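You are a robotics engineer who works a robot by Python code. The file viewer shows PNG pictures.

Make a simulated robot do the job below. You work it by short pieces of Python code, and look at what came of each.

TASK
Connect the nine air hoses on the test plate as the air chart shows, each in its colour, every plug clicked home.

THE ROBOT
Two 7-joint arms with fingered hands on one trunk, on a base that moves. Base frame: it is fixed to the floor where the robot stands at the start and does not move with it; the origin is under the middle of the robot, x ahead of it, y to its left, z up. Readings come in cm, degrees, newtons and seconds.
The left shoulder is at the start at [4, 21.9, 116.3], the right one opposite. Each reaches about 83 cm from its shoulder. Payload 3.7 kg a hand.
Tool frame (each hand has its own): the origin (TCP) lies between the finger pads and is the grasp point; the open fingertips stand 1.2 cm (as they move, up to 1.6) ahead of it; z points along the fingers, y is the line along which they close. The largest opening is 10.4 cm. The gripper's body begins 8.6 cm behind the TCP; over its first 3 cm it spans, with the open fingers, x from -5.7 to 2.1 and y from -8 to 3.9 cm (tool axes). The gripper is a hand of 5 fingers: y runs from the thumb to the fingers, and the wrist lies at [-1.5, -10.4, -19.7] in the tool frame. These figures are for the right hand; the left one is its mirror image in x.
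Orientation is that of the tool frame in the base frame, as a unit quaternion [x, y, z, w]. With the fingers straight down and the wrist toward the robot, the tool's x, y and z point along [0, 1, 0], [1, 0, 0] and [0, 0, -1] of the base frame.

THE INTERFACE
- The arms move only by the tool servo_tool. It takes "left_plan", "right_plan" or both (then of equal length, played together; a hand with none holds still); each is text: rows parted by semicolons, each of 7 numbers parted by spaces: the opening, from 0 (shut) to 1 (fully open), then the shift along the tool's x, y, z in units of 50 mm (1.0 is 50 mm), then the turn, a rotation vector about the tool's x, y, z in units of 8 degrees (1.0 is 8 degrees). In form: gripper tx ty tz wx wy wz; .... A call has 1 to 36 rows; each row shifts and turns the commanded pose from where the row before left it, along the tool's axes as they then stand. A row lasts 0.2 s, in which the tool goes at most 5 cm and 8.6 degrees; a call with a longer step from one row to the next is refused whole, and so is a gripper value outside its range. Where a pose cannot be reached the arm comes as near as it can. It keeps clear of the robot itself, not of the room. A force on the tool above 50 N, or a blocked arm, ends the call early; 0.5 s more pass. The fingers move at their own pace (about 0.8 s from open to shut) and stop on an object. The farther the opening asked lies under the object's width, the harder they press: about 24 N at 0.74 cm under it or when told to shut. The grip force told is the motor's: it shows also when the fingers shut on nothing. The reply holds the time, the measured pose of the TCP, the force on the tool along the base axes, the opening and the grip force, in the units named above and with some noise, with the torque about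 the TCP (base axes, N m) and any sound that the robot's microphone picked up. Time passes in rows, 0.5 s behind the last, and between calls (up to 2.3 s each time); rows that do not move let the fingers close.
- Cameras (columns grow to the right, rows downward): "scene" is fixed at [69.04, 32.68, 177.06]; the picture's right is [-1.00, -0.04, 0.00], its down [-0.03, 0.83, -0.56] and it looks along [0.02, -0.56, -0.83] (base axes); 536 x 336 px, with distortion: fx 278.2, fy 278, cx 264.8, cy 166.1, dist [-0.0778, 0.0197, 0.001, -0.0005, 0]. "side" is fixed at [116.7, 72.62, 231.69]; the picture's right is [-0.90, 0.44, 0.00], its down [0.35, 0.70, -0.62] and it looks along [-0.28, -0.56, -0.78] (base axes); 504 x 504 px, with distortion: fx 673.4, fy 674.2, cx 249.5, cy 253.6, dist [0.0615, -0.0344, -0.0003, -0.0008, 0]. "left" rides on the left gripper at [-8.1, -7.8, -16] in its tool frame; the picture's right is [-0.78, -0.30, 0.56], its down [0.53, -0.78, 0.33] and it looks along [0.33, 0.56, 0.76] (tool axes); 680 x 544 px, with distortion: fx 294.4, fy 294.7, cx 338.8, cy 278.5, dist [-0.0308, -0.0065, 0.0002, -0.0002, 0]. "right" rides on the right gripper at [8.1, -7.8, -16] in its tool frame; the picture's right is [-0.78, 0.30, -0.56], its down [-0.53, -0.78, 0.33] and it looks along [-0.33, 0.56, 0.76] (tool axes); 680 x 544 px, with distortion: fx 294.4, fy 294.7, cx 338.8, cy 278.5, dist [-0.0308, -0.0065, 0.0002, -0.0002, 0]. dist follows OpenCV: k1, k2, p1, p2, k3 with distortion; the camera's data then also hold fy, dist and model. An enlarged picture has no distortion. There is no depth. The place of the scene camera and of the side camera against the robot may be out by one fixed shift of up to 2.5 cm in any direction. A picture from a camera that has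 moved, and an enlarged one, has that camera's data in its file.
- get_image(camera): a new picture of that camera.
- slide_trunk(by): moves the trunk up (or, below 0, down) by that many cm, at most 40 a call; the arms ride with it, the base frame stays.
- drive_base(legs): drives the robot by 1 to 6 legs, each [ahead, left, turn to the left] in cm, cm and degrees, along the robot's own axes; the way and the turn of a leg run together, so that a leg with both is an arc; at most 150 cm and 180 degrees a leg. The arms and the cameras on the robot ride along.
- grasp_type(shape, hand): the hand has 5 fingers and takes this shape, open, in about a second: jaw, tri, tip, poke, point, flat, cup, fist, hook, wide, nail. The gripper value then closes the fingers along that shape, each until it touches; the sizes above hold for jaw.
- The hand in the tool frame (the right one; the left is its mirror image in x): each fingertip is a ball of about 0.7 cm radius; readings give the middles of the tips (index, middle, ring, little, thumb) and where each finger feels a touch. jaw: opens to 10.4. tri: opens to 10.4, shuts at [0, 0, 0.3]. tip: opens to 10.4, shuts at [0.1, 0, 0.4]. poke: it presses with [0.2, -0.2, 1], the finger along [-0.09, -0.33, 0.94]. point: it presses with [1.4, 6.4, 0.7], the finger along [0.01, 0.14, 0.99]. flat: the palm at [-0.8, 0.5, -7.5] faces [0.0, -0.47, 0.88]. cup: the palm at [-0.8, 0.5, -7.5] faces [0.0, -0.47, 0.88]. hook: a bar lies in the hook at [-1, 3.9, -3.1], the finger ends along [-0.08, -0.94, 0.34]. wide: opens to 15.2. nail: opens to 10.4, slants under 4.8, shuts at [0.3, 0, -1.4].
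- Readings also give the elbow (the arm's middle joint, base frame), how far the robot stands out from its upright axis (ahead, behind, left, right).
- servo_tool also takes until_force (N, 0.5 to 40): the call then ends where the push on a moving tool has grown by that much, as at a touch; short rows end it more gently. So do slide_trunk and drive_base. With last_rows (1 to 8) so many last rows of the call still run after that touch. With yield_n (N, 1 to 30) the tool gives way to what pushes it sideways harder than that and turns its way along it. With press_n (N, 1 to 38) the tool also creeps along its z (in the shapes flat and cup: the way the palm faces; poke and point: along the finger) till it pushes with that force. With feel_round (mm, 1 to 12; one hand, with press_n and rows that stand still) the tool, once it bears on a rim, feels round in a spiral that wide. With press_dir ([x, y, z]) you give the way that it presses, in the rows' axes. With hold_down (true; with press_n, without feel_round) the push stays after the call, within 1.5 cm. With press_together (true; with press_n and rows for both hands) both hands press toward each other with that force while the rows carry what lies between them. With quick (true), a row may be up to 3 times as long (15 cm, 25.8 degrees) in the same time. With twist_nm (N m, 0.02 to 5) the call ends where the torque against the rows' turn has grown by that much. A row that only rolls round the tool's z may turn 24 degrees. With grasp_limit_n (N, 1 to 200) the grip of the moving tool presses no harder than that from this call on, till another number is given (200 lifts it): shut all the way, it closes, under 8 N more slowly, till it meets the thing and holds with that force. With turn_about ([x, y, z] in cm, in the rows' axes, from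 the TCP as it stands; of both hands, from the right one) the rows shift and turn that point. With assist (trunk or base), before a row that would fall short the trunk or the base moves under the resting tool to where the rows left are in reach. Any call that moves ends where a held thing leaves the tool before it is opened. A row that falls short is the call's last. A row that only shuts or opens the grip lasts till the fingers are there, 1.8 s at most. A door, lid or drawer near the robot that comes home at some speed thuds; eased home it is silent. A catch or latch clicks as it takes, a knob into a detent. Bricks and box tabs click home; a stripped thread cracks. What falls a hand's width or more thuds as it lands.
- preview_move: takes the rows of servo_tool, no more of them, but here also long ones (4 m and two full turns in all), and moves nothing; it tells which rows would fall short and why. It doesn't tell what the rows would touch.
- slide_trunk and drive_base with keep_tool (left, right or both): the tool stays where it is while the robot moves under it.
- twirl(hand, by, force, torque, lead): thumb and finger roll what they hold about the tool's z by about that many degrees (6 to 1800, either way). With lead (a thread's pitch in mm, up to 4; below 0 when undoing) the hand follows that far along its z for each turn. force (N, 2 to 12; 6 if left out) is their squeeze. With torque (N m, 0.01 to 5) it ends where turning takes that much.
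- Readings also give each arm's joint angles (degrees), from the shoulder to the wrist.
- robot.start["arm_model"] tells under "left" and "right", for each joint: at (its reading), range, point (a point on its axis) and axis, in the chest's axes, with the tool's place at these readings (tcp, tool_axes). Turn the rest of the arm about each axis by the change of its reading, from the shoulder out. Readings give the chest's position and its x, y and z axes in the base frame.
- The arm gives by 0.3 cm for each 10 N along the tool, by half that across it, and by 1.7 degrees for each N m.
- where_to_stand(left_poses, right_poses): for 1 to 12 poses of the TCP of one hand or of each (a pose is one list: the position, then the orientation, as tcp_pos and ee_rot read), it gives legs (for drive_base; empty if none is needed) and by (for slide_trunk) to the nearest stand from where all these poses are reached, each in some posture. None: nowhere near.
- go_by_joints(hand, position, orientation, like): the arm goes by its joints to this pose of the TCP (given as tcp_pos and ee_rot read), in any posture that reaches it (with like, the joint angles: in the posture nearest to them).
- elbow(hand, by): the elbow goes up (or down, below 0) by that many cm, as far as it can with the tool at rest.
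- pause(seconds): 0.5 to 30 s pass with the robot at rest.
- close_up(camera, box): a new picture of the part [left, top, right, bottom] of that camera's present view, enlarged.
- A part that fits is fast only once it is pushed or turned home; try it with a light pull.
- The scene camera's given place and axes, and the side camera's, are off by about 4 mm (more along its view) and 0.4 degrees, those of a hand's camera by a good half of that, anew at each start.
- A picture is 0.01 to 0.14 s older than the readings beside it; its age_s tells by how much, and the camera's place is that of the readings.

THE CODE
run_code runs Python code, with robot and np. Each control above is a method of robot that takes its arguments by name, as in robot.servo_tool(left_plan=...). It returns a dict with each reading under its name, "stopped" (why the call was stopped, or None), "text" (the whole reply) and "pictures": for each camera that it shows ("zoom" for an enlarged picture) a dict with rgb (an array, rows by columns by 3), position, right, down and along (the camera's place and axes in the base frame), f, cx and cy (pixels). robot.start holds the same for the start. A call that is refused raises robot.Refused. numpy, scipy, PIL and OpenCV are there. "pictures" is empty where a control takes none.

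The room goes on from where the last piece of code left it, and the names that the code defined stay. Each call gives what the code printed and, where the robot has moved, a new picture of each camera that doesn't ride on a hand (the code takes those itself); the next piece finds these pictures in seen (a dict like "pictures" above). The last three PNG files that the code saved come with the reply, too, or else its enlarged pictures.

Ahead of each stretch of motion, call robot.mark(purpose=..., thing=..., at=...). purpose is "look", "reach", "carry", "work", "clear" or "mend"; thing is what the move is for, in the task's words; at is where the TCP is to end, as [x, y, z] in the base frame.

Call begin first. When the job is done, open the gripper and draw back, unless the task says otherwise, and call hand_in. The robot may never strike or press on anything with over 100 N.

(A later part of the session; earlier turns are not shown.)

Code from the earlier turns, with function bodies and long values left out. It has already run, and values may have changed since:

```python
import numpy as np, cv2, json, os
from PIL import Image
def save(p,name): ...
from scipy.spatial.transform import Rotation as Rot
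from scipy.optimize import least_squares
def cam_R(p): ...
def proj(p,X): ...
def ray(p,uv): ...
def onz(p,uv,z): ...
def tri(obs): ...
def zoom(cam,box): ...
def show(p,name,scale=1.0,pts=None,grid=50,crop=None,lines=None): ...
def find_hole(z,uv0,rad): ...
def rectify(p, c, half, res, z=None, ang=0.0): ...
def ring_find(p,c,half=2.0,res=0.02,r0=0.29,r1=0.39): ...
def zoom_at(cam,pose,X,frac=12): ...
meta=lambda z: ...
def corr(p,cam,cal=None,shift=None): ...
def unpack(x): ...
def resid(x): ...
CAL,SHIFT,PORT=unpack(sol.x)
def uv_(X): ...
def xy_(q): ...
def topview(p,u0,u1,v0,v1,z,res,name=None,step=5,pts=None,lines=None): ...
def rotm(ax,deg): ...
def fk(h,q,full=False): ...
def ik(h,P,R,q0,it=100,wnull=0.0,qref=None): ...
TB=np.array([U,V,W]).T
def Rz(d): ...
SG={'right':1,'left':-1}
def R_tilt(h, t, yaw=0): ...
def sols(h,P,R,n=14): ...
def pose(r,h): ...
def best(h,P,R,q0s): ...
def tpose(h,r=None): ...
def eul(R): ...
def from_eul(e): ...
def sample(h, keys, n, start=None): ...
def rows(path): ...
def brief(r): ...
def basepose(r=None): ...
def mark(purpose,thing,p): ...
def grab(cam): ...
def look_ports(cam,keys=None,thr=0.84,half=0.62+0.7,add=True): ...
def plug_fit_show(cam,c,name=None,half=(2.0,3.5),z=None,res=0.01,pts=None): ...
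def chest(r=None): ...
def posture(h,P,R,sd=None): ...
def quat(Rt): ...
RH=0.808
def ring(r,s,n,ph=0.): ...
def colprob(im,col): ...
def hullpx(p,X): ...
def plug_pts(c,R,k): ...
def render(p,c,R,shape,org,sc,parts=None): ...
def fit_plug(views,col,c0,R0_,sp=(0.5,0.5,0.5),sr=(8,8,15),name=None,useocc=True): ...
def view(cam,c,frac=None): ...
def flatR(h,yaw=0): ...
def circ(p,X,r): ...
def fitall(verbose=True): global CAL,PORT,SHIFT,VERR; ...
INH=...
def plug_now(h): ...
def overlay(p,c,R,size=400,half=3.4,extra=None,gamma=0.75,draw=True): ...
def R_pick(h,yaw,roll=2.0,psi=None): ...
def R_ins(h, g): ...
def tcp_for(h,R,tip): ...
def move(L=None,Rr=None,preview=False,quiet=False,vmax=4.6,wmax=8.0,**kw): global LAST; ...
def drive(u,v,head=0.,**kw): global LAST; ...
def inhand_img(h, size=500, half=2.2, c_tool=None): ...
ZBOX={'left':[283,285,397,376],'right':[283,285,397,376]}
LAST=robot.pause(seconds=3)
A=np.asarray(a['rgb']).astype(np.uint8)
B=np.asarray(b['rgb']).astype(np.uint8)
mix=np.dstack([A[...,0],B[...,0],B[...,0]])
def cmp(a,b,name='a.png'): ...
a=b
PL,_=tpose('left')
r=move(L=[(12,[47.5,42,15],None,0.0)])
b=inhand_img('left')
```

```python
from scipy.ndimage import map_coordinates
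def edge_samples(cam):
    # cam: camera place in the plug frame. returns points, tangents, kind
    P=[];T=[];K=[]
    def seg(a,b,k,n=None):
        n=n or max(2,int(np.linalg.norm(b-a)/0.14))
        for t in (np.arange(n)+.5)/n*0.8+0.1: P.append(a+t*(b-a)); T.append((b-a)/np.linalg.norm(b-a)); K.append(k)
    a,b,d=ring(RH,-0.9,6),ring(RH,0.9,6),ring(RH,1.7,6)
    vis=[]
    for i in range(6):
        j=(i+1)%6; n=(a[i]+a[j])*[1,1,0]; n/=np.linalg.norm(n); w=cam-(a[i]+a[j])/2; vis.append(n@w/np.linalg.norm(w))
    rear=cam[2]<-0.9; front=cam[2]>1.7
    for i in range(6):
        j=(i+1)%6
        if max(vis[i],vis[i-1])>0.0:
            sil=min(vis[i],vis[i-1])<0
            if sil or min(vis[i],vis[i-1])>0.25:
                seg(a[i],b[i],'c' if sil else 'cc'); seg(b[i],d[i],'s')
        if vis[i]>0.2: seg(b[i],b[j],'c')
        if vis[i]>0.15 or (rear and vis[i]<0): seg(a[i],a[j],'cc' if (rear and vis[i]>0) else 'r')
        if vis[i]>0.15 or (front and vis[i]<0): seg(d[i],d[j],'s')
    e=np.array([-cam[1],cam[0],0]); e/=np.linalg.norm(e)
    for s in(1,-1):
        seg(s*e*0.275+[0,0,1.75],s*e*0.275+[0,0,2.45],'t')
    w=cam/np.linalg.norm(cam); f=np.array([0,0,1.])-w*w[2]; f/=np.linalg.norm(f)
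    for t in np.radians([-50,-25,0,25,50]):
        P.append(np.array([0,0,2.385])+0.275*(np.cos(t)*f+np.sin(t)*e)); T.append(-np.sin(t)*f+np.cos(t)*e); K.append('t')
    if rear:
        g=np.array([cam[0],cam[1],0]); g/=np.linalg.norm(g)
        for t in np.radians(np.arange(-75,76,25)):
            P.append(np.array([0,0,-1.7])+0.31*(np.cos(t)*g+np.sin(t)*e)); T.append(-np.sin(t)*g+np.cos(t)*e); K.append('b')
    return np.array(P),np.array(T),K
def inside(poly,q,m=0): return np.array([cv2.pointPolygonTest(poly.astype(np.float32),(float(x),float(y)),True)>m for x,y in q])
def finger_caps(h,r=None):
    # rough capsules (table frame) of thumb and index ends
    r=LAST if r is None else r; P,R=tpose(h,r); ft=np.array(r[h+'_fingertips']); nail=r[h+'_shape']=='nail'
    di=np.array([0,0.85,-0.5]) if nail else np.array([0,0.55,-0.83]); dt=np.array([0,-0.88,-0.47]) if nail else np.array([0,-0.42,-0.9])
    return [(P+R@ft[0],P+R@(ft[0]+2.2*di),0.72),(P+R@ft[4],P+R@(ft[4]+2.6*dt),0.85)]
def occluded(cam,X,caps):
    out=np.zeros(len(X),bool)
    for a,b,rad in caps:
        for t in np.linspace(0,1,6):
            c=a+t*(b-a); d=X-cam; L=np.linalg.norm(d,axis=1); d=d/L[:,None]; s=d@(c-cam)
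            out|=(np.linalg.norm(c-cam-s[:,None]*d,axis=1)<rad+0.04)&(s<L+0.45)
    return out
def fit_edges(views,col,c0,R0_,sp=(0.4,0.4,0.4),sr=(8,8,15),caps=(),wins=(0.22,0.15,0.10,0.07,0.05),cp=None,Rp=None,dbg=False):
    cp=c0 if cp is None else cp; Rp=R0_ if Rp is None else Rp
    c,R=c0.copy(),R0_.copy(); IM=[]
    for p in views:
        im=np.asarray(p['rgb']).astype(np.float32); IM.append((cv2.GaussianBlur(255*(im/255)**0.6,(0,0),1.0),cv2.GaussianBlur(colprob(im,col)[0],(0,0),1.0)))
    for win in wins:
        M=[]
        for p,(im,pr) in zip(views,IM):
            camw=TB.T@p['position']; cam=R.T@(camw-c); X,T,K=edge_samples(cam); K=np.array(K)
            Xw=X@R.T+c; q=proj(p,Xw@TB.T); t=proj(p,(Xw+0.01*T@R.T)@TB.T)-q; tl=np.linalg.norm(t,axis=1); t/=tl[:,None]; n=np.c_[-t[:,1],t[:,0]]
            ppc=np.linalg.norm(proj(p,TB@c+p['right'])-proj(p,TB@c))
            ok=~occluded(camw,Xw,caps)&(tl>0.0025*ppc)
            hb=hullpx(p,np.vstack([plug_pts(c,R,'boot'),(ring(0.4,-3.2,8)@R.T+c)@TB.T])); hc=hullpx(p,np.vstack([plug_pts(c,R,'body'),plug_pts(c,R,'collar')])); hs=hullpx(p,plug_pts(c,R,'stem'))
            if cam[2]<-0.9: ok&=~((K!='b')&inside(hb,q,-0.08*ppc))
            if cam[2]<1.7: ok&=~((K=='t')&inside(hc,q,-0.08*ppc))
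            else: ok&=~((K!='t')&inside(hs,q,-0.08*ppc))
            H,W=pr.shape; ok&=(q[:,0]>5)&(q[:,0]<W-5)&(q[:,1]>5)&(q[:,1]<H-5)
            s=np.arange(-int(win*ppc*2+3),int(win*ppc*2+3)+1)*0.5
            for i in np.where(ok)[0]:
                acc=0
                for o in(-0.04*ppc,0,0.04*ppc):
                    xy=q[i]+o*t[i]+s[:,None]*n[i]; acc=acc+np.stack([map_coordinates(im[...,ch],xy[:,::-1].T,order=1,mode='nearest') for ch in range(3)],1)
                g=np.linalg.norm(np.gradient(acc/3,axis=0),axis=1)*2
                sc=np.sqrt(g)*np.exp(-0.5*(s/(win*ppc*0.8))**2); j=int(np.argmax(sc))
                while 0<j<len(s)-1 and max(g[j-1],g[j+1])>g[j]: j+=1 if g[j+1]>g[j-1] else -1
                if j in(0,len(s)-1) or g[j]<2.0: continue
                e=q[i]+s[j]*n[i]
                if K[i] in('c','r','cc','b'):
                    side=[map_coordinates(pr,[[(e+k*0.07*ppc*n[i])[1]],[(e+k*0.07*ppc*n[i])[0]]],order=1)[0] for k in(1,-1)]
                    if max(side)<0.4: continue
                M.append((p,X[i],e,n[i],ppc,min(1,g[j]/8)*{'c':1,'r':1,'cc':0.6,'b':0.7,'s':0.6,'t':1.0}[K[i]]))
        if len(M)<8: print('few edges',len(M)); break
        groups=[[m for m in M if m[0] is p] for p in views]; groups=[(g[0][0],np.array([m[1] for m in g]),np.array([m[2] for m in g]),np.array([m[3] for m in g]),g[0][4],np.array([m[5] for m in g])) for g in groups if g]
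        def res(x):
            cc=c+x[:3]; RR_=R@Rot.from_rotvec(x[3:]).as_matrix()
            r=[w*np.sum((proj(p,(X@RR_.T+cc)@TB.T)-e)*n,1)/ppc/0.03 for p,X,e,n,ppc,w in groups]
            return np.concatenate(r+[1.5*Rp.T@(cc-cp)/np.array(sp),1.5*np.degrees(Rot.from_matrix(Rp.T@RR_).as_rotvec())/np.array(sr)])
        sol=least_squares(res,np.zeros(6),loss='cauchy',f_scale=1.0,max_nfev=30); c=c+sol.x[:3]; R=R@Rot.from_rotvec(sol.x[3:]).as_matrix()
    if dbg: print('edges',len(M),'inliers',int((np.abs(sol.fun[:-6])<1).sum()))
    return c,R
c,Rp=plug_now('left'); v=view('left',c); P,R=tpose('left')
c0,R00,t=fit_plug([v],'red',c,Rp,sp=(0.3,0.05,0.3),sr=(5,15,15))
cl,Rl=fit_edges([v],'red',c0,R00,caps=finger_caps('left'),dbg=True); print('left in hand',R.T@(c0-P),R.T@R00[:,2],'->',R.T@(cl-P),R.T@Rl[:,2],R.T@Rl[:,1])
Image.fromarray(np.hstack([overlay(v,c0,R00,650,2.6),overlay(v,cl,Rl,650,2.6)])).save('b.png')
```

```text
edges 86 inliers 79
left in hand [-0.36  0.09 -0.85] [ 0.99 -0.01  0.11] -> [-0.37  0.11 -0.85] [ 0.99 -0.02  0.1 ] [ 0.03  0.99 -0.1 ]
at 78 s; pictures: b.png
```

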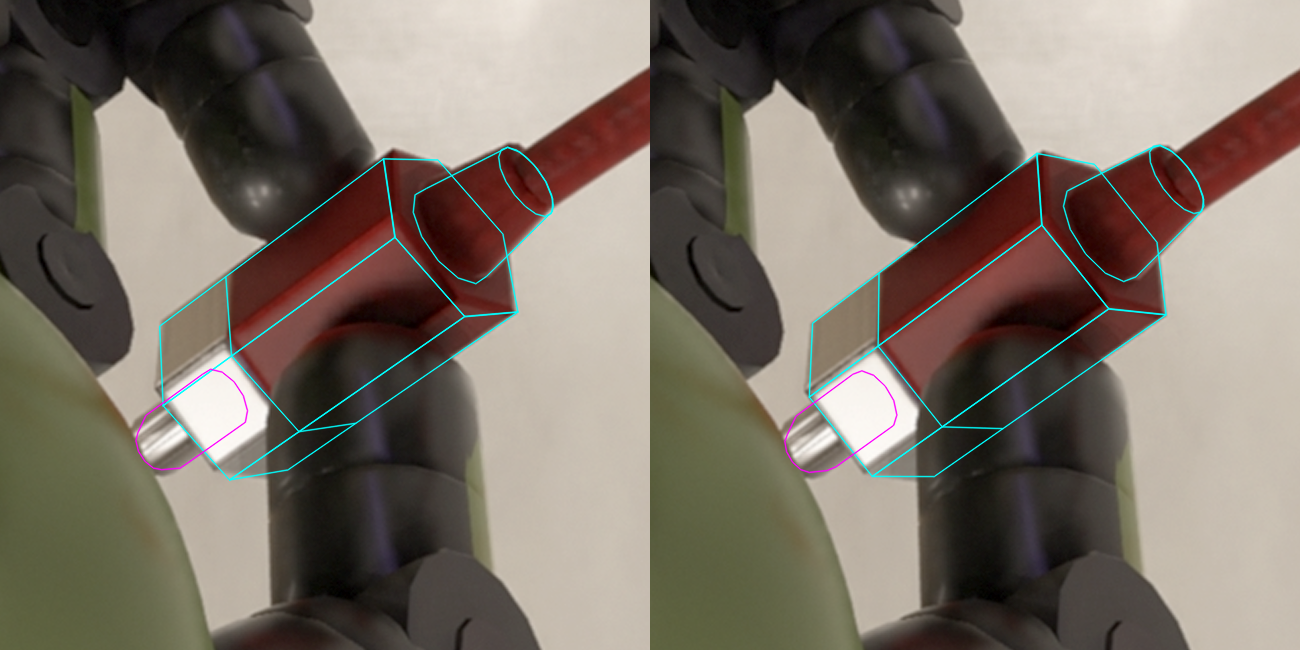

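```python
def inhand(h,col,show_=None,cams=None,sr=(5,15,15),quiet=False,coarse=True):
    c,Rp=plug_now(h); P,R=tpose(h); vs=[v for v in(view(cam,c) for cam in (cams or [h])) if v is not None]
    c0,R00=c,Rp
    if coarse: c0,R00,t=fit_plug(vs,col,c,Rp,sp=(0.3,0.05,0.3),sr=sr)
    cl,Rl=fit_edges(vs,col,c0,R00,caps=finger_caps(h),dbg=not quiet)
    INH[h]=(R.T@(cl-P),R.T@Rl); a=INH[h][1][:,2]
    print(h,'in hand',INH[h][0],'theta %.1f'%np.degrees(np.arctan2(-SG[h]*a[0],a[2])),'swivel %.1f'%np.degrees(np.arcsin(a[1])),'axis',Rl[:,2])
    im=np.hstack([overlay(v,cl,Rl,450,2.6) for v in vs])
    if show_: Image.fromarray(im).save(show_)
    return im
INH['left']=(R.T@(cl-P),R.T@Rl)
mark('mend','red hose on the floor',[47,43,42])
r=move(L=[(9,[47,43,22],R_tilt('left',38,-20),0.0)],grasp_limit_n=42)
a=inhand('left','red')
LAST=robot.slide_trunk(by=20); brief(LAST)
b=inhand('left','red'); Image.fromarray(np.hstack([a,b])).save('a.png'); save(grab('left'),'b.png')
```

```text
t=80.4 stopped=None
 l P[47.13 42.92 22.08] e[-20.3  37.7   0.3] F[ 0.1  0.4 -0.8] w=1.02 gf=11.0 q[  33   54 -118  109  -32  -82   84]
 r P[ 44.46 -36.41  36.96] e[-24.3 -20.3  -0.1] F[-0.4 -0.5 -0.8] w=3.09 gf=0.0 q[  66   98 -125  133   -2  -67   96]
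  | left_touch: [[-0.02, 0.65, -0.94], -, -, -, [-0.25, -0.68, -1.1]]
  | left joints allow a turn about the tool's z of: [270.0, -180.0]
  | stops so far: 2
edges 86 inliers 80
left in hand [-0.35  0.1  -0.6 ] theta 87.2 swivel 0.8 axis [0.3  0.76 0.57]
t=83.5 stopped=None
 l P[46.9  42.91 41.99] e[-20.2  37.7   0. ] F[-0.2 -0.6 -0.6] w=1.02 gf=11.1 q[  33   54 -119  109  -32  -82   85]
 r P[ 44.5  -36.52  56.82] e[-24.3 -20.3  -0.1] F[-0.2 -0.   0.4] w=3.09 gf=0.2 q[  66   98 -125  133   -2  -67   96]
  | left_touch: [[0.04, 0.65, -0.9], -, -, -, [-0.16, -0.63, -1.21]]
  | stops so far: 2
edges 55 inliers 50
left in hand [-1.1  -0.25 -2.  ] theta 81.1 swivel 1.6 axis [0.33 0.81 0.48]
at 84 s; pictures: scene, side, a.png, b.png
```

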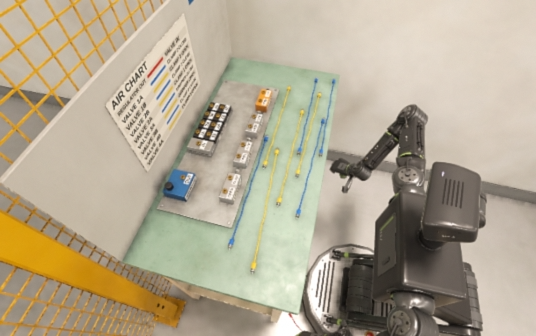

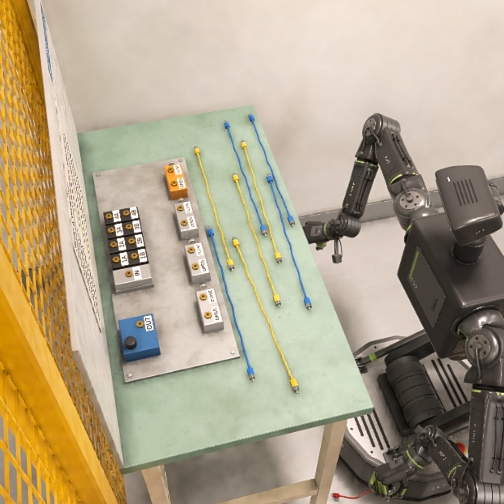

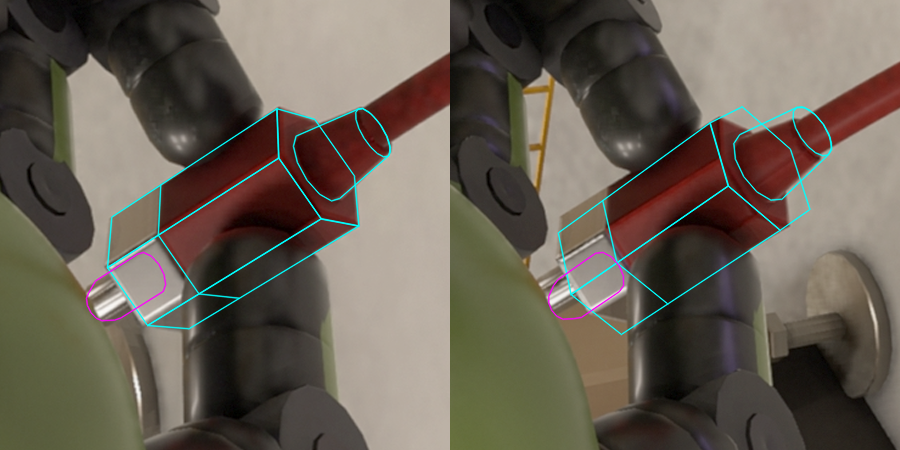

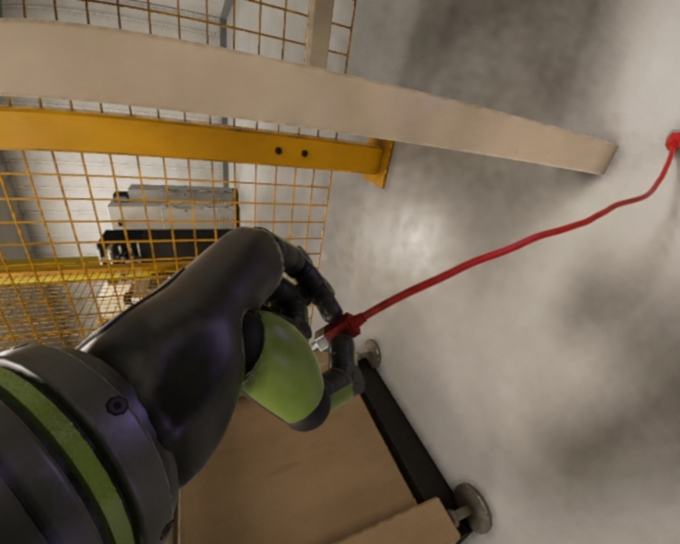

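```python
INH['left']=(np.array([-0.4,0.05,-0.85]),R_tilt('left',3).T@flatR('left'))
mark('mend','red hose on the floor',[47,43,67])
LAST=robot.slide_trunk(by=25); brief(LAST); print(LAST['chest position'])
LAST=robot.pause(seconds=1.5); brief(LAST)
b=inhand('left','red','a.png'); save(grab('left'),'b.png'); show(zoom('side',[300,380,480,504]),'c.png',1.5,grid=0)
```

```text
t=87.3 stopped=None
 l P[47.04 42.97 66.93] e[-20.3  37.8   0.2] F[-1.   0.4  0.3] w=0.92 gf=24.1 q[  34   54 -119  109  -32  -82   85]
 r P[ 44.53 -36.49  81.75] e[-24.2 -20.3   0.1] F[0.7 0.  0. ] w=3.09 gf=0.0 q[  64   98 -123  134   -2  -67   96]
  | left_touch: [[-0.21, 0.59, -1.0], -, -, -, [-0.17, -0.76, -1.08]]
  | stops so far: 2
[23.96, 5.42, 121.15]
t=89.0 stopped=None
 l P[47.07 42.98 66.97] e[-20.4  37.9   0.4] F[-0.5 -1.  -0.2] w=0.92 gf=23.4 q[  34   54 -119  110  -32  -82   85]
 r P[ 44.54 -36.49  81.78] e[-24.2 -20.3   0.1] F[-0.9 -0.3 -0.2] w=3.09 gf=0.0 q[  64   98 -123  134   -2  -67   96]
  | left_mean force: [0.03, -0.06, -0.52]
  | left_touch: [[-0.28, 0.56, -1.05], -, -, -, [-0.24, -0.59, -1.05]]
  | right_mean force: [0.04, 0.1, 0.11]
  | stops so far: 2
edges 66 inliers 64
left in hand [-0.3   0.15 -0.62] theta 100.8 swivel -8.3 axis [0.09 0.66 0.74]
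at 91 s; pictures: scene, side, a.png, b.png, c.png
```

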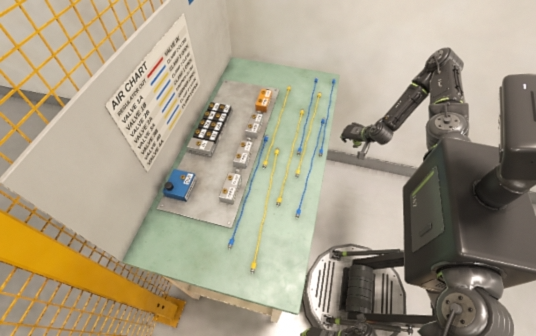

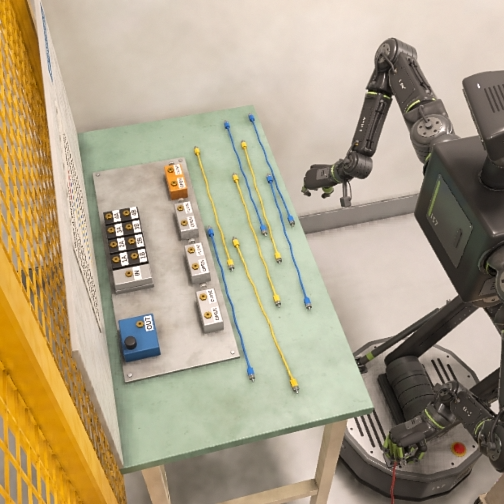

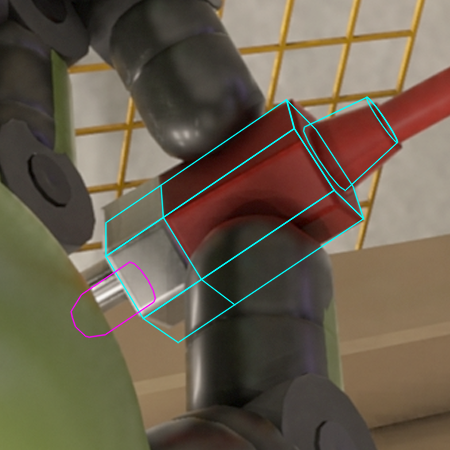

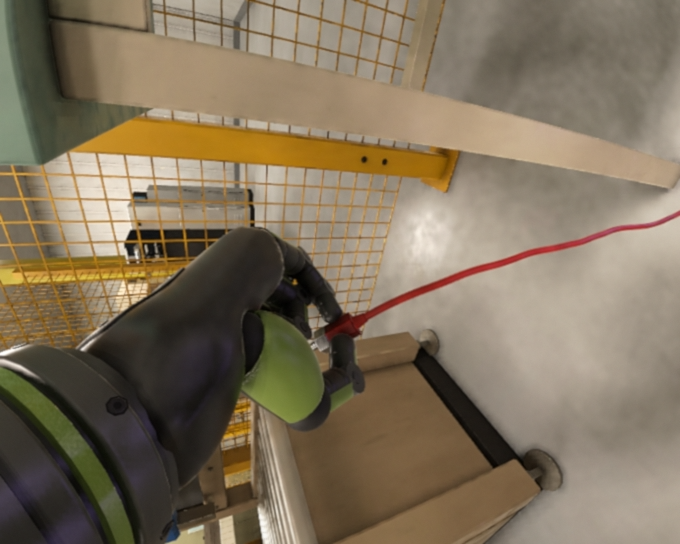

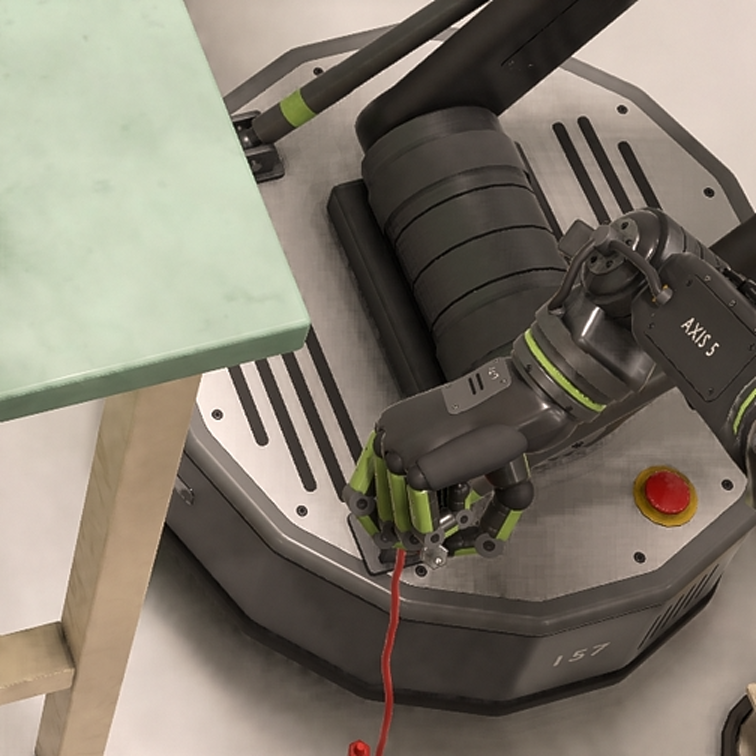

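```python
kL=[(7,[57,55,82],R_tilt('left',40,-10),None),(15,[66,56,112],R_tilt('left',42,-5),None),(23,[66,48,140],R_tilt('left',45,0),None),(35,[66,20,143],R_tilt('left',45,0),None)]
kR=[(7,[44,-42,97],R_tilt('right',10,-20),0.3),(18,[58,-28,100],R_tilt('right',-20,-15),0.3),(35,[64,-6,98],R_tilt('right',-35,-10),0.3)]
move(L=kL,Rr=kR,preview=True)
```

```text
35 rows: every row is in reach
at 94 s; pictures: scene, side
```

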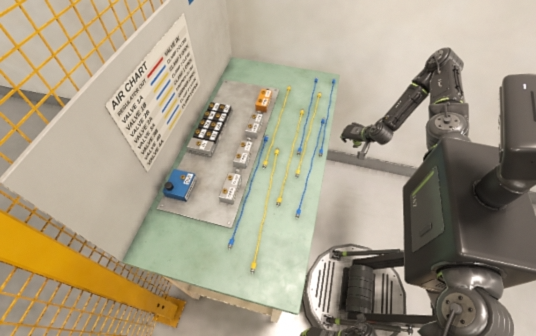

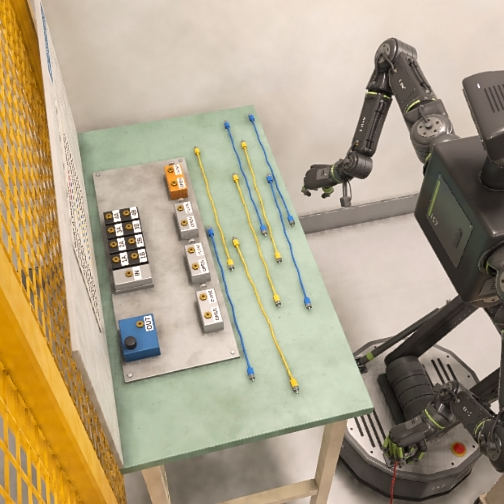

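```python
mark('mend','red hose',[66,20,143])
r=move(L=kL,Rr=kR); print(r['left_fingertips'])
LAST=robot.pause(seconds=3); brief(LAST)
save(grab('left'),'a.png'); save(grab('right'),'b.png')
```

```text
t=102.1 stopped=None
 l P[ 66.06  19.87 143.09] e[ 0.  45.2 -0.1] F[ 0.2 -0.2 -0.4] w=0.89 gf=24.1 q[ 151    2 -106   66   93 -111   27]
 r P[63.86 -6.01 98.12] e[-10.4  34.8   0.1] F[-0.9  0.3 -0.7] w=3.09 gf=0.0 q[ 46  72 -60 136  39 -52  95]
  | left_touch: [[-0.39, 0.66, -0.99], -, -, -, [-0.38, -0.71, -0.8]]
  | left joints allow a turn about the tool's z of: [60.0, -50.0]
  | right joints allow a turn about the tool's z of: [100.0, -30.0]
  | stops so far: 2
[[-0.29, 1.1, -1.37], [0.91, -0.28, -5.92], [2.62, -0.49, -6.58], [3.7, -0.5, -7.04], [-0.35, -1.18, -1.53]]
t=105.2 stopped=None
 l P[ 66.08  19.85 143.08] e[-0.  45.1 -0. ] F[-0.3 -0.3 -0.3] w=0.89 gf=24.9 q[ 151    2 -106   66   93 -111   27]
 r P[63.87 -6.02 98.11] e[-10.4  34.8   0.1] F[ 1.4 -0.2  0.8] w=3.09 gf=0.1 q[ 46  72 -60 136  39 -52  95]
  | left_mean force: [-0.05, 0.1, -0.67]
  | left_touch: [[-0.26, 0.67, -0.99], -, -, -, [-0.38, -0.76, -1.13]]
  | right_mean force: [-0.01, -0.11, 0.13]
  | stops so far: 2
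at 105 s; pictures: scene, side, a.png, b.png
```

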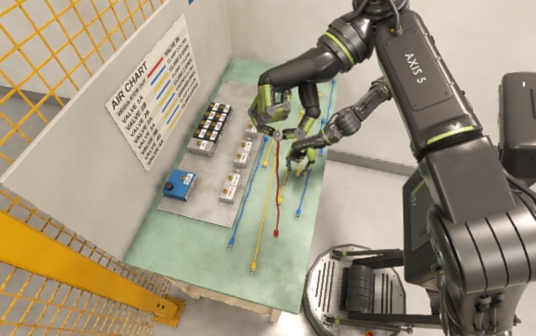

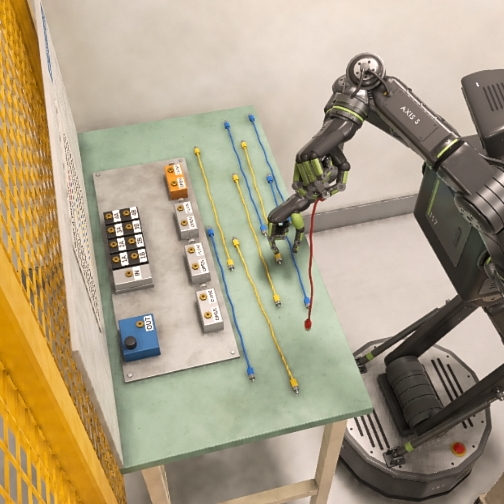

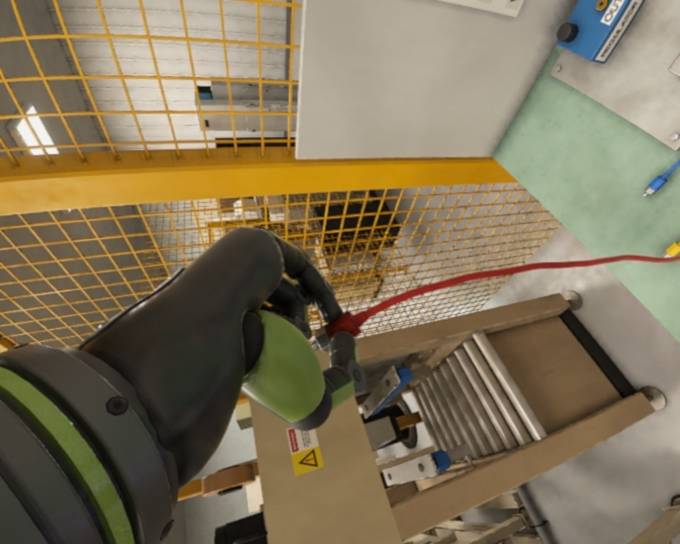

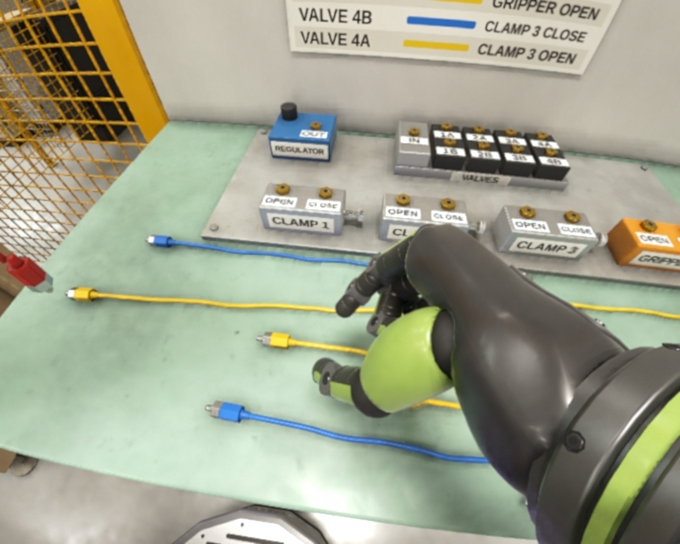

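```python
def red_blob(cam,near,col='red',rad=25):
    p=corr(grab(cam),cam); z=corr(zoom_at(cam,p,TB@near,frac=6),cam); pr,_=colprob(z['rgb'],col)
    ppc=np.linalg.norm(proj(z,TB@near+z['right'])-proj(z,TB@near)); dt=cv2.distanceTransform((pr>0.5).astype(np.uint8),cv2.DIST_L2,5)
    m=dt>0.85*dt.max(); yy,xx=np.nonzero(m); return z,np.array([xx.mean(),yy.mean()])
for k in range(3):
    g=np.array([63.,14,97]); o=[red_blob(c,g) for c in('side','scene')]
    X,res=tri(o); print(TB.T@X,res)
    if k<2: LAST=robot.pause(seconds=0.6)
look_ports('right'); fitall()
```

```text
[65.38 17.26 99.35] [0.012475989168545908, 0.012475989168527187]
[67.1  15.53 99.65] [1.8761435851965316, 1.8761435851965462]
[66.69 16.02 98.99] [1.4582208112125479, 1.4582208112125632]
right {'OUT': array([-0.37, -0.03]), 'IN': array([-0.29,  0.08]), '1A': array([-0.32,  0.11]), '1B': array([-0.28,  0.12]), '2A': array([-0.28,  0.13]), '2B': array([-0.26,  0.13]), '3A': array([-0.29,  0.15]), '3B': array([-0.21,  0.13]), '4A': array([-0.29,  0.17]), '4B': array([-0.23,  0.15]), 'C1O': array([-0.17,  0.  ]), 'C1C': array([-0.15,  0.03]), 'C2O': array([-0.13,  0.08]), 'C2C': array([-0.12,  0.09]), 'C3O': array([-0.12,  0.11]), 'C3C': array([-0.08,  0.11]), 'GO': array([-0.11,  0.12])}
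cost 19.509925325498152 304 max 1.5993329225589132 sd [0.11 0.1  0.13]
{'side': array([ 0.16,  0.11, -0.02,  0.06, -0.22, -0.39]), 'scene': array([-0.12, -0.15,  0.2 ,  0.03, -0.01, -0.17]), 'left': array([-0.07, -0.23,  0.1 , -0.13,  0.02, -0.04]), 'right': array([-0.48, -0.02,  0.21,  0.01, -0.04, -0.31])} [ 0.35 -0.81 -1.59]
[[ 0.01  0.03 -0.04 -0.04 -0.01 -0.09]
 [ 0.    0.02 -0.02  0.06 -0.08 -0.08]
 [-0.04 -0.03  0.04  0.03  0.04  0.08]
 [-0.04 -0.09  0.07  0.01  0.02  0.05]
 [ 0.04  0.02 -0.03 -0.1   0.03 -0.02]]
{'OUT': array([102.77,   2.39,  91.67]), 'IN': array([103.18, -13.5 ,  91.68]), '4A': array([105.67, -34.49,  91.68]), 'C1O': array([86.28,  3.98, 91.69]), 'GC': array([ 86.01, -48.05,  91.7 ])} 15.6? 15.591018221313435 46.5? 46.43614707687046
at 111 s; pictures: scene, side, 496_zoom.png, 497_zoom.png, 498_zoom.png
```

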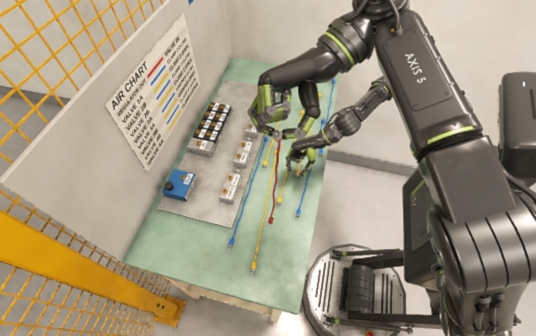

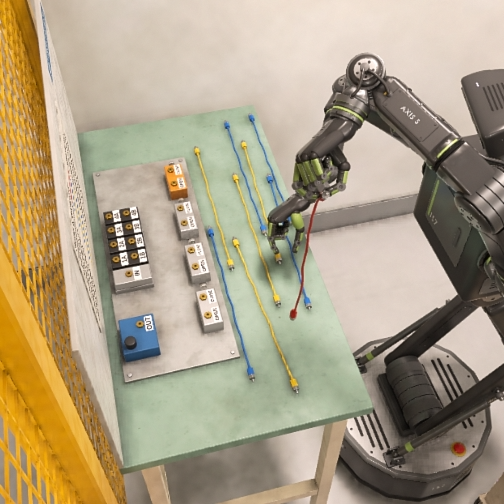

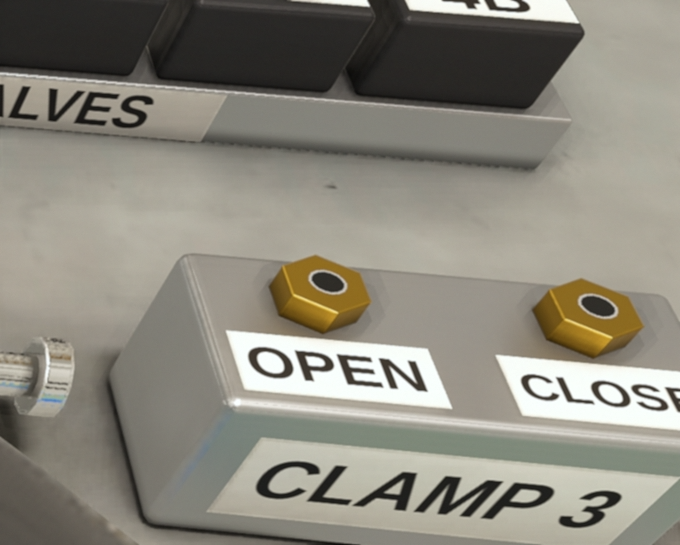

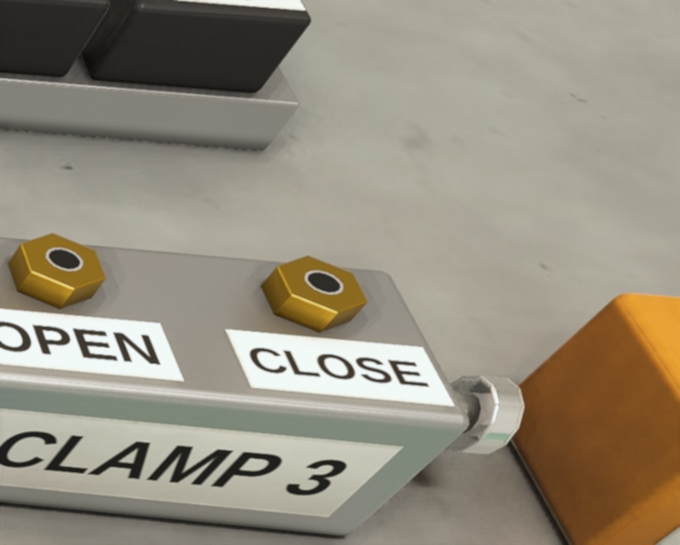

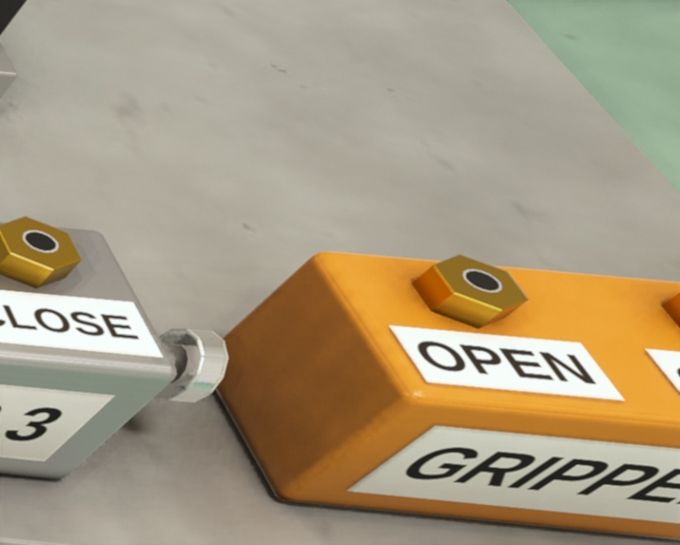

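```python
mark('mend','red hose',[65.5,20,132.2])
r=move(L=[(8,[65.5,20,133.6],None,None),(14,[65.5,20,132.2],None,None)])
LAST=robot.pause(seconds=1.5)
for k in range(2):
    g=np.array([65.,16,89]); o=[red_blob(c,g) for c in('side','scene')]
    X,res=tri(o); print(TB.T@X,res)
cD=TB.T@X
vs=[view(c,cD) for c in('right','side','scene')]; vs=[v for v in vs if v is not None]
Rv=np.array([[0,1,0],[1,0,0],[0,0,-1.]]).T
Image.fromarray(np.hstack([overlay(v,cD,Rv,450,4) for v in vs])).save('a.png')
```

```text
t=114.2 stopped=None
 l P[ 65.25  20.1  132.27] e[-0. 45. -0.] F[-0.2  0.3  0. ] w=0.93 gf=10.8 q[ 146    8 -107   90   94 -108   48]
 r P[63.86 -6.02 98.11] e[-10.4  34.8   0.1] F[-0.5 -0.3  0. ] w=3.09 gf=0.0 q[ 46  72 -60 136  39 -52  95]
  | left_touch: [[-0.31, 0.67, -1.03], -, -, -, [-0.29, -0.72, -1.04]]
  | left joints allow a turn about the tool's z of: [100.0, -60.0]
  | stops so far: 2
[66.3  14.81 88.62] [0.012884139715388807, 0.01288413971538206]
[66.31 14.83 88.64] [0.00539448927463496, 0.0053944892746213315]
at 116 s; pictures: scene, side, a.png
```

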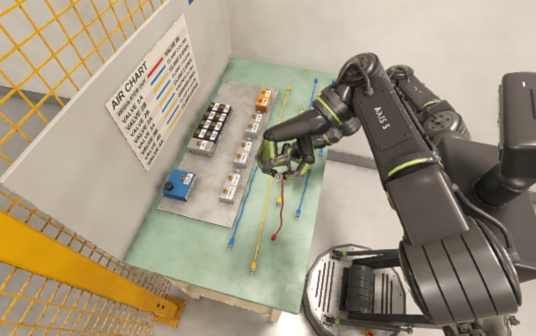

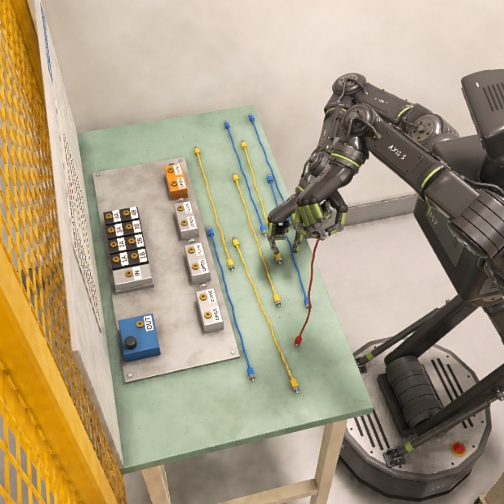

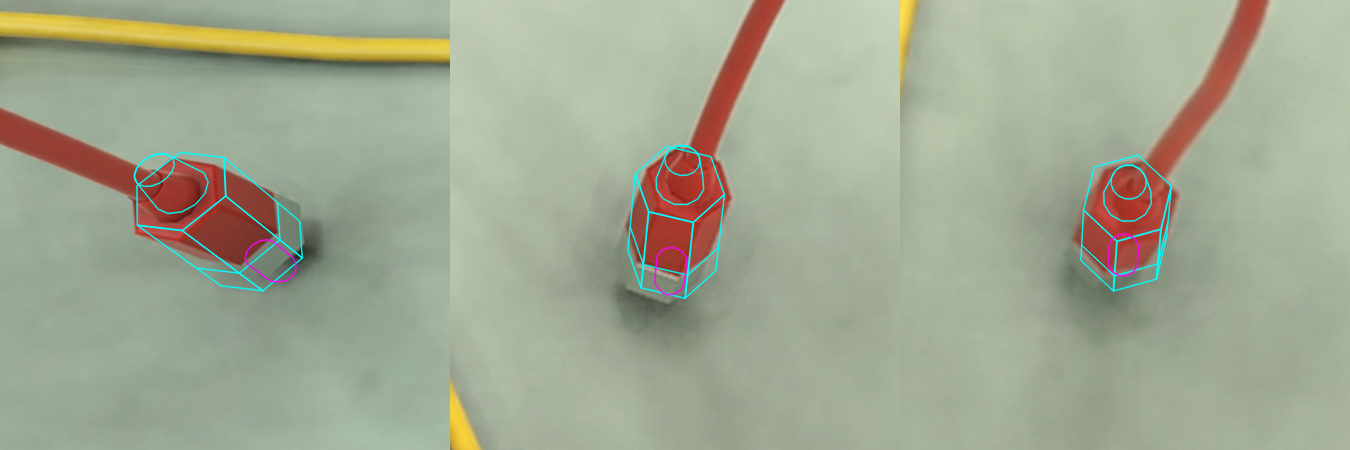

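```python
Ri=rotm([0,1,0],-14)@Rv
c0,R00,t=fit_plug(vs,'red',cD,Ri,sp=(0.3,0.3,0.3),sr=(15,15,30))
cD,RD=fit_edges(vs,'red',c0,R00,dbg=True); print(cD,RD,'tip',cD+2.66*RD[:,2])
Image.fromarray(np.hstack([overlay(v,cD,RD,450,2.6) for v in vs])).save('a.png')
for k in range(6): y=RD@rotm([0,0,1],60*k)[:,1]; print(k,y,np.degrees(np.arctan2(y[1],y[0])))
```

```text
edges 275 inliers 237
[66.3  14.89 88.7 ] [[ 0.09  0.98  0.17]
 [ 1.   -0.09 -0.  ]
 [ 0.01  0.17 -0.99]] tip [66.75 14.88 86.08]
0 [ 0.98 -0.09  0.17] -5.405261422290741
1 [ 0.41 -0.91  0.07] -65.66661510796344
2 [-0.57 -0.82 -0.09] -124.96815797353909
3 [-0.98  0.09 -0.17] 174.59473857770928
4 [-0.41  0.91 -0.07] 114.3333848920366
5 [0.57 0.82 0.09] 55.031842026460886
at 116 s; pictures: a.png
```

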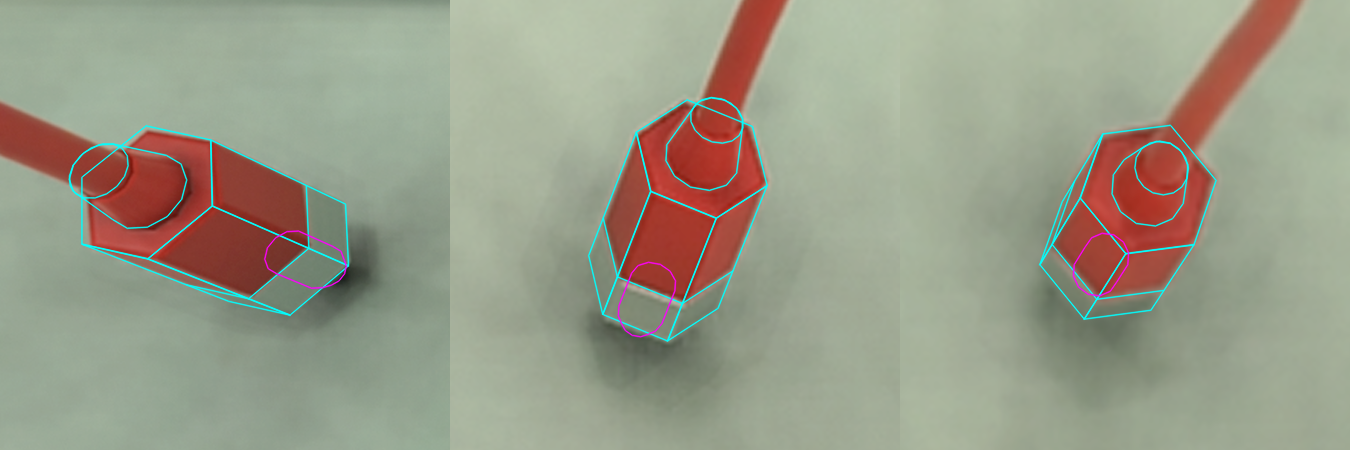

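```python
def inh_R(h,th):
    a=np.array([-SG[h]*np.sin(np.radians(th)),0,np.cos(np.radians(th))]); y=np.array([0,1.,0]); return np.array([np.cross(y,a),y,a]).T
RR=RD@inh_R('right',30).T; T=cD-RR@np.array([0.04,0,0.33]); print(T,eul(RR))
kR=[(7,T+[-0.5,-5,3.5],RR,0.27),(13,T,RR,0.27)]
if move(Rr=kR,preview=True):
    mark('mend','red hose, right plug',T)
    r=move(Rr=kR); print(r['right_fingertips'])
    vs=[view(c,cD) for c in('right','side','scene')]
    c2,R2=fit_edges(vs,'red',cD,RD,caps=finger_caps('right'),dbg=True); P,R=tpose('right'); print(c2,'in hand',R.T@(c2-P),R.T@R2[:,2])
    c3,R3=fit_edges(vs[:1],'red',cD,RD,caps=finger_caps('right'),dbg=True); print(c3,'own cam',R.T@(c3-P),R.T@R3[:,2])
    ft=[P+R@np.array(r['right_fingertips'][i]) for i in(0,4)]
    Image.fromarray(np.hstack([overlay(v,c2,R2,500,3.2,extra=ft) for v in vs])).save('a.png')
```

```text
[66.24 14.69 88.96] [  0.27  30.22 -11.16]
13 rows: every row is in reach
t=118.8 stopped=None
 l P[ 65.29  20.18 132.32] e[-0. 45. -0.] F[ 0.2 -0.4 -0.9] w=0.93 gf=10.9 q[ 146    8 -107   90   94 -108   48]
 r P[66.23 14.75 89.04] e[  0.7  30.3 -11.3] F[ 0.5 -1.3  1.5] w=2.96 gf=0.0 q[ 41  27 -75 118   0 -69  99]
  | left_touch: [[-0.46, 0.71, -0.93], -, -, -, [-0.27, -0.68, -1.2]]
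  | right joints allow a turn about the tool's z of: [100.0, -350.0]
  | stops so far: 2
[[0.03, 2.05, 0.43], [-0.87, -0.41, -4.68], [-2.47, -0.78, -5.4], [-3.71, -0.85, -6.16], [0.03, -2.31, 0.31]]
edges 223 inliers 178
[66.31 14.9  88.75] in hand [-0.03  0.02  0.34] [-0.51  0.    0.86]
edges 57 inliers 53
[66.85 15.01 87.75] own cam [-0.44  0.37  1.34] [-0.56  0.1   0.82]
at 119 s; pictures: scene, side, a.png
```

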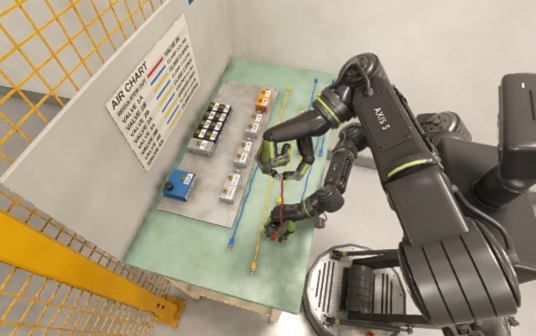

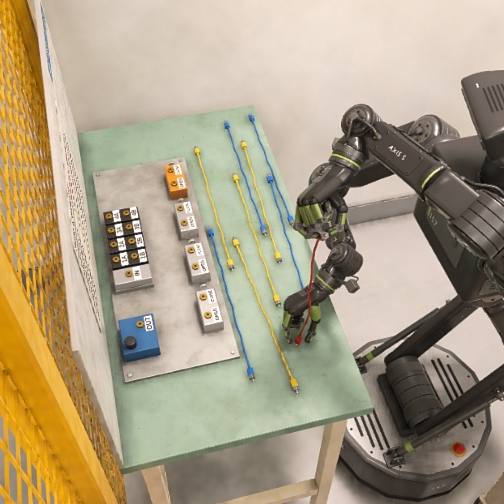

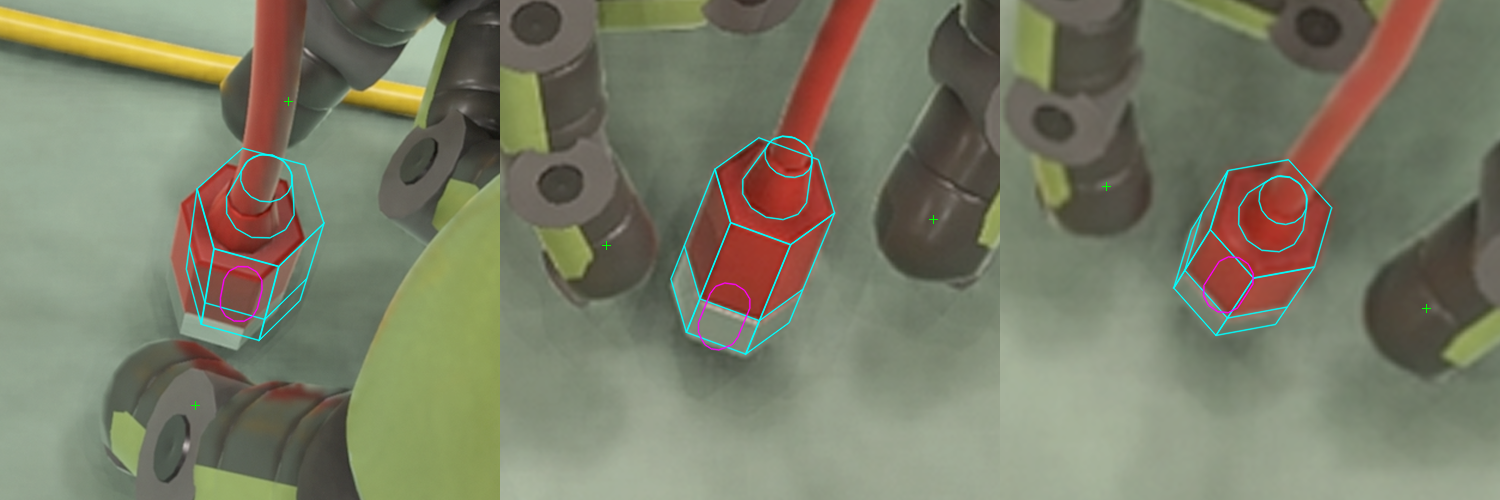

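```python
P,R=pose(LAST,'right')
for k in range(4):
    p=grab('right'); print(R.T@(p['position']-P),(R.T@p['along']).round(4).tolist(),p['age_s'])
print(CAL['right'])
v=view('right',cD); print(R.T@(v['position']-P),v['f'],v['cx'],v['cy'])
p=grab('right'); z=zoom('right',ZBOX['right']); im=(255*(np.asarray(z['rgb'])/255)**0.7).astype(np.uint8)
for i in(0,4):
    X=P+R@np.array(LAST['right_fingertips'][i])
    cv2.polylines(im,[np.round(circ(z,X,0.7)).astype(np.int32)],True,(255,0,255),1,cv2.LINE_AA)
    cv2.polylines(im,[np.round(circ(corr(z,'right'),X,0.7)).astype(np.int32)],True,(0,255,255),1,cv2.LINE_AA)
Image.fromarray(np.hstack([im,overlay(corr(z,'right'),c2,R2,545,3.2)])).save('a.png')
```

```text
[  8.23  -7.86 -15.89] [-0.3331, 0.5568, 0.7609] 0.098
[  8.23  -7.86 -15.89] [-0.3331, 0.5568, 0.7609] 0.098
[  8.23  -7.86 -15.89] [-0.3331, 0.5568, 0.7609] 0.098
[  8.23  -7.86 -15.89] [-0.3331, 0.5568, 0.7609] 0.098
[-0.48 -0.02  0.21  0.01 -0.04 -0.31]
[  8.55  -7.86 -15.47] 1257.5 325.9 25.2
at 119 s; pictures: a.png
```

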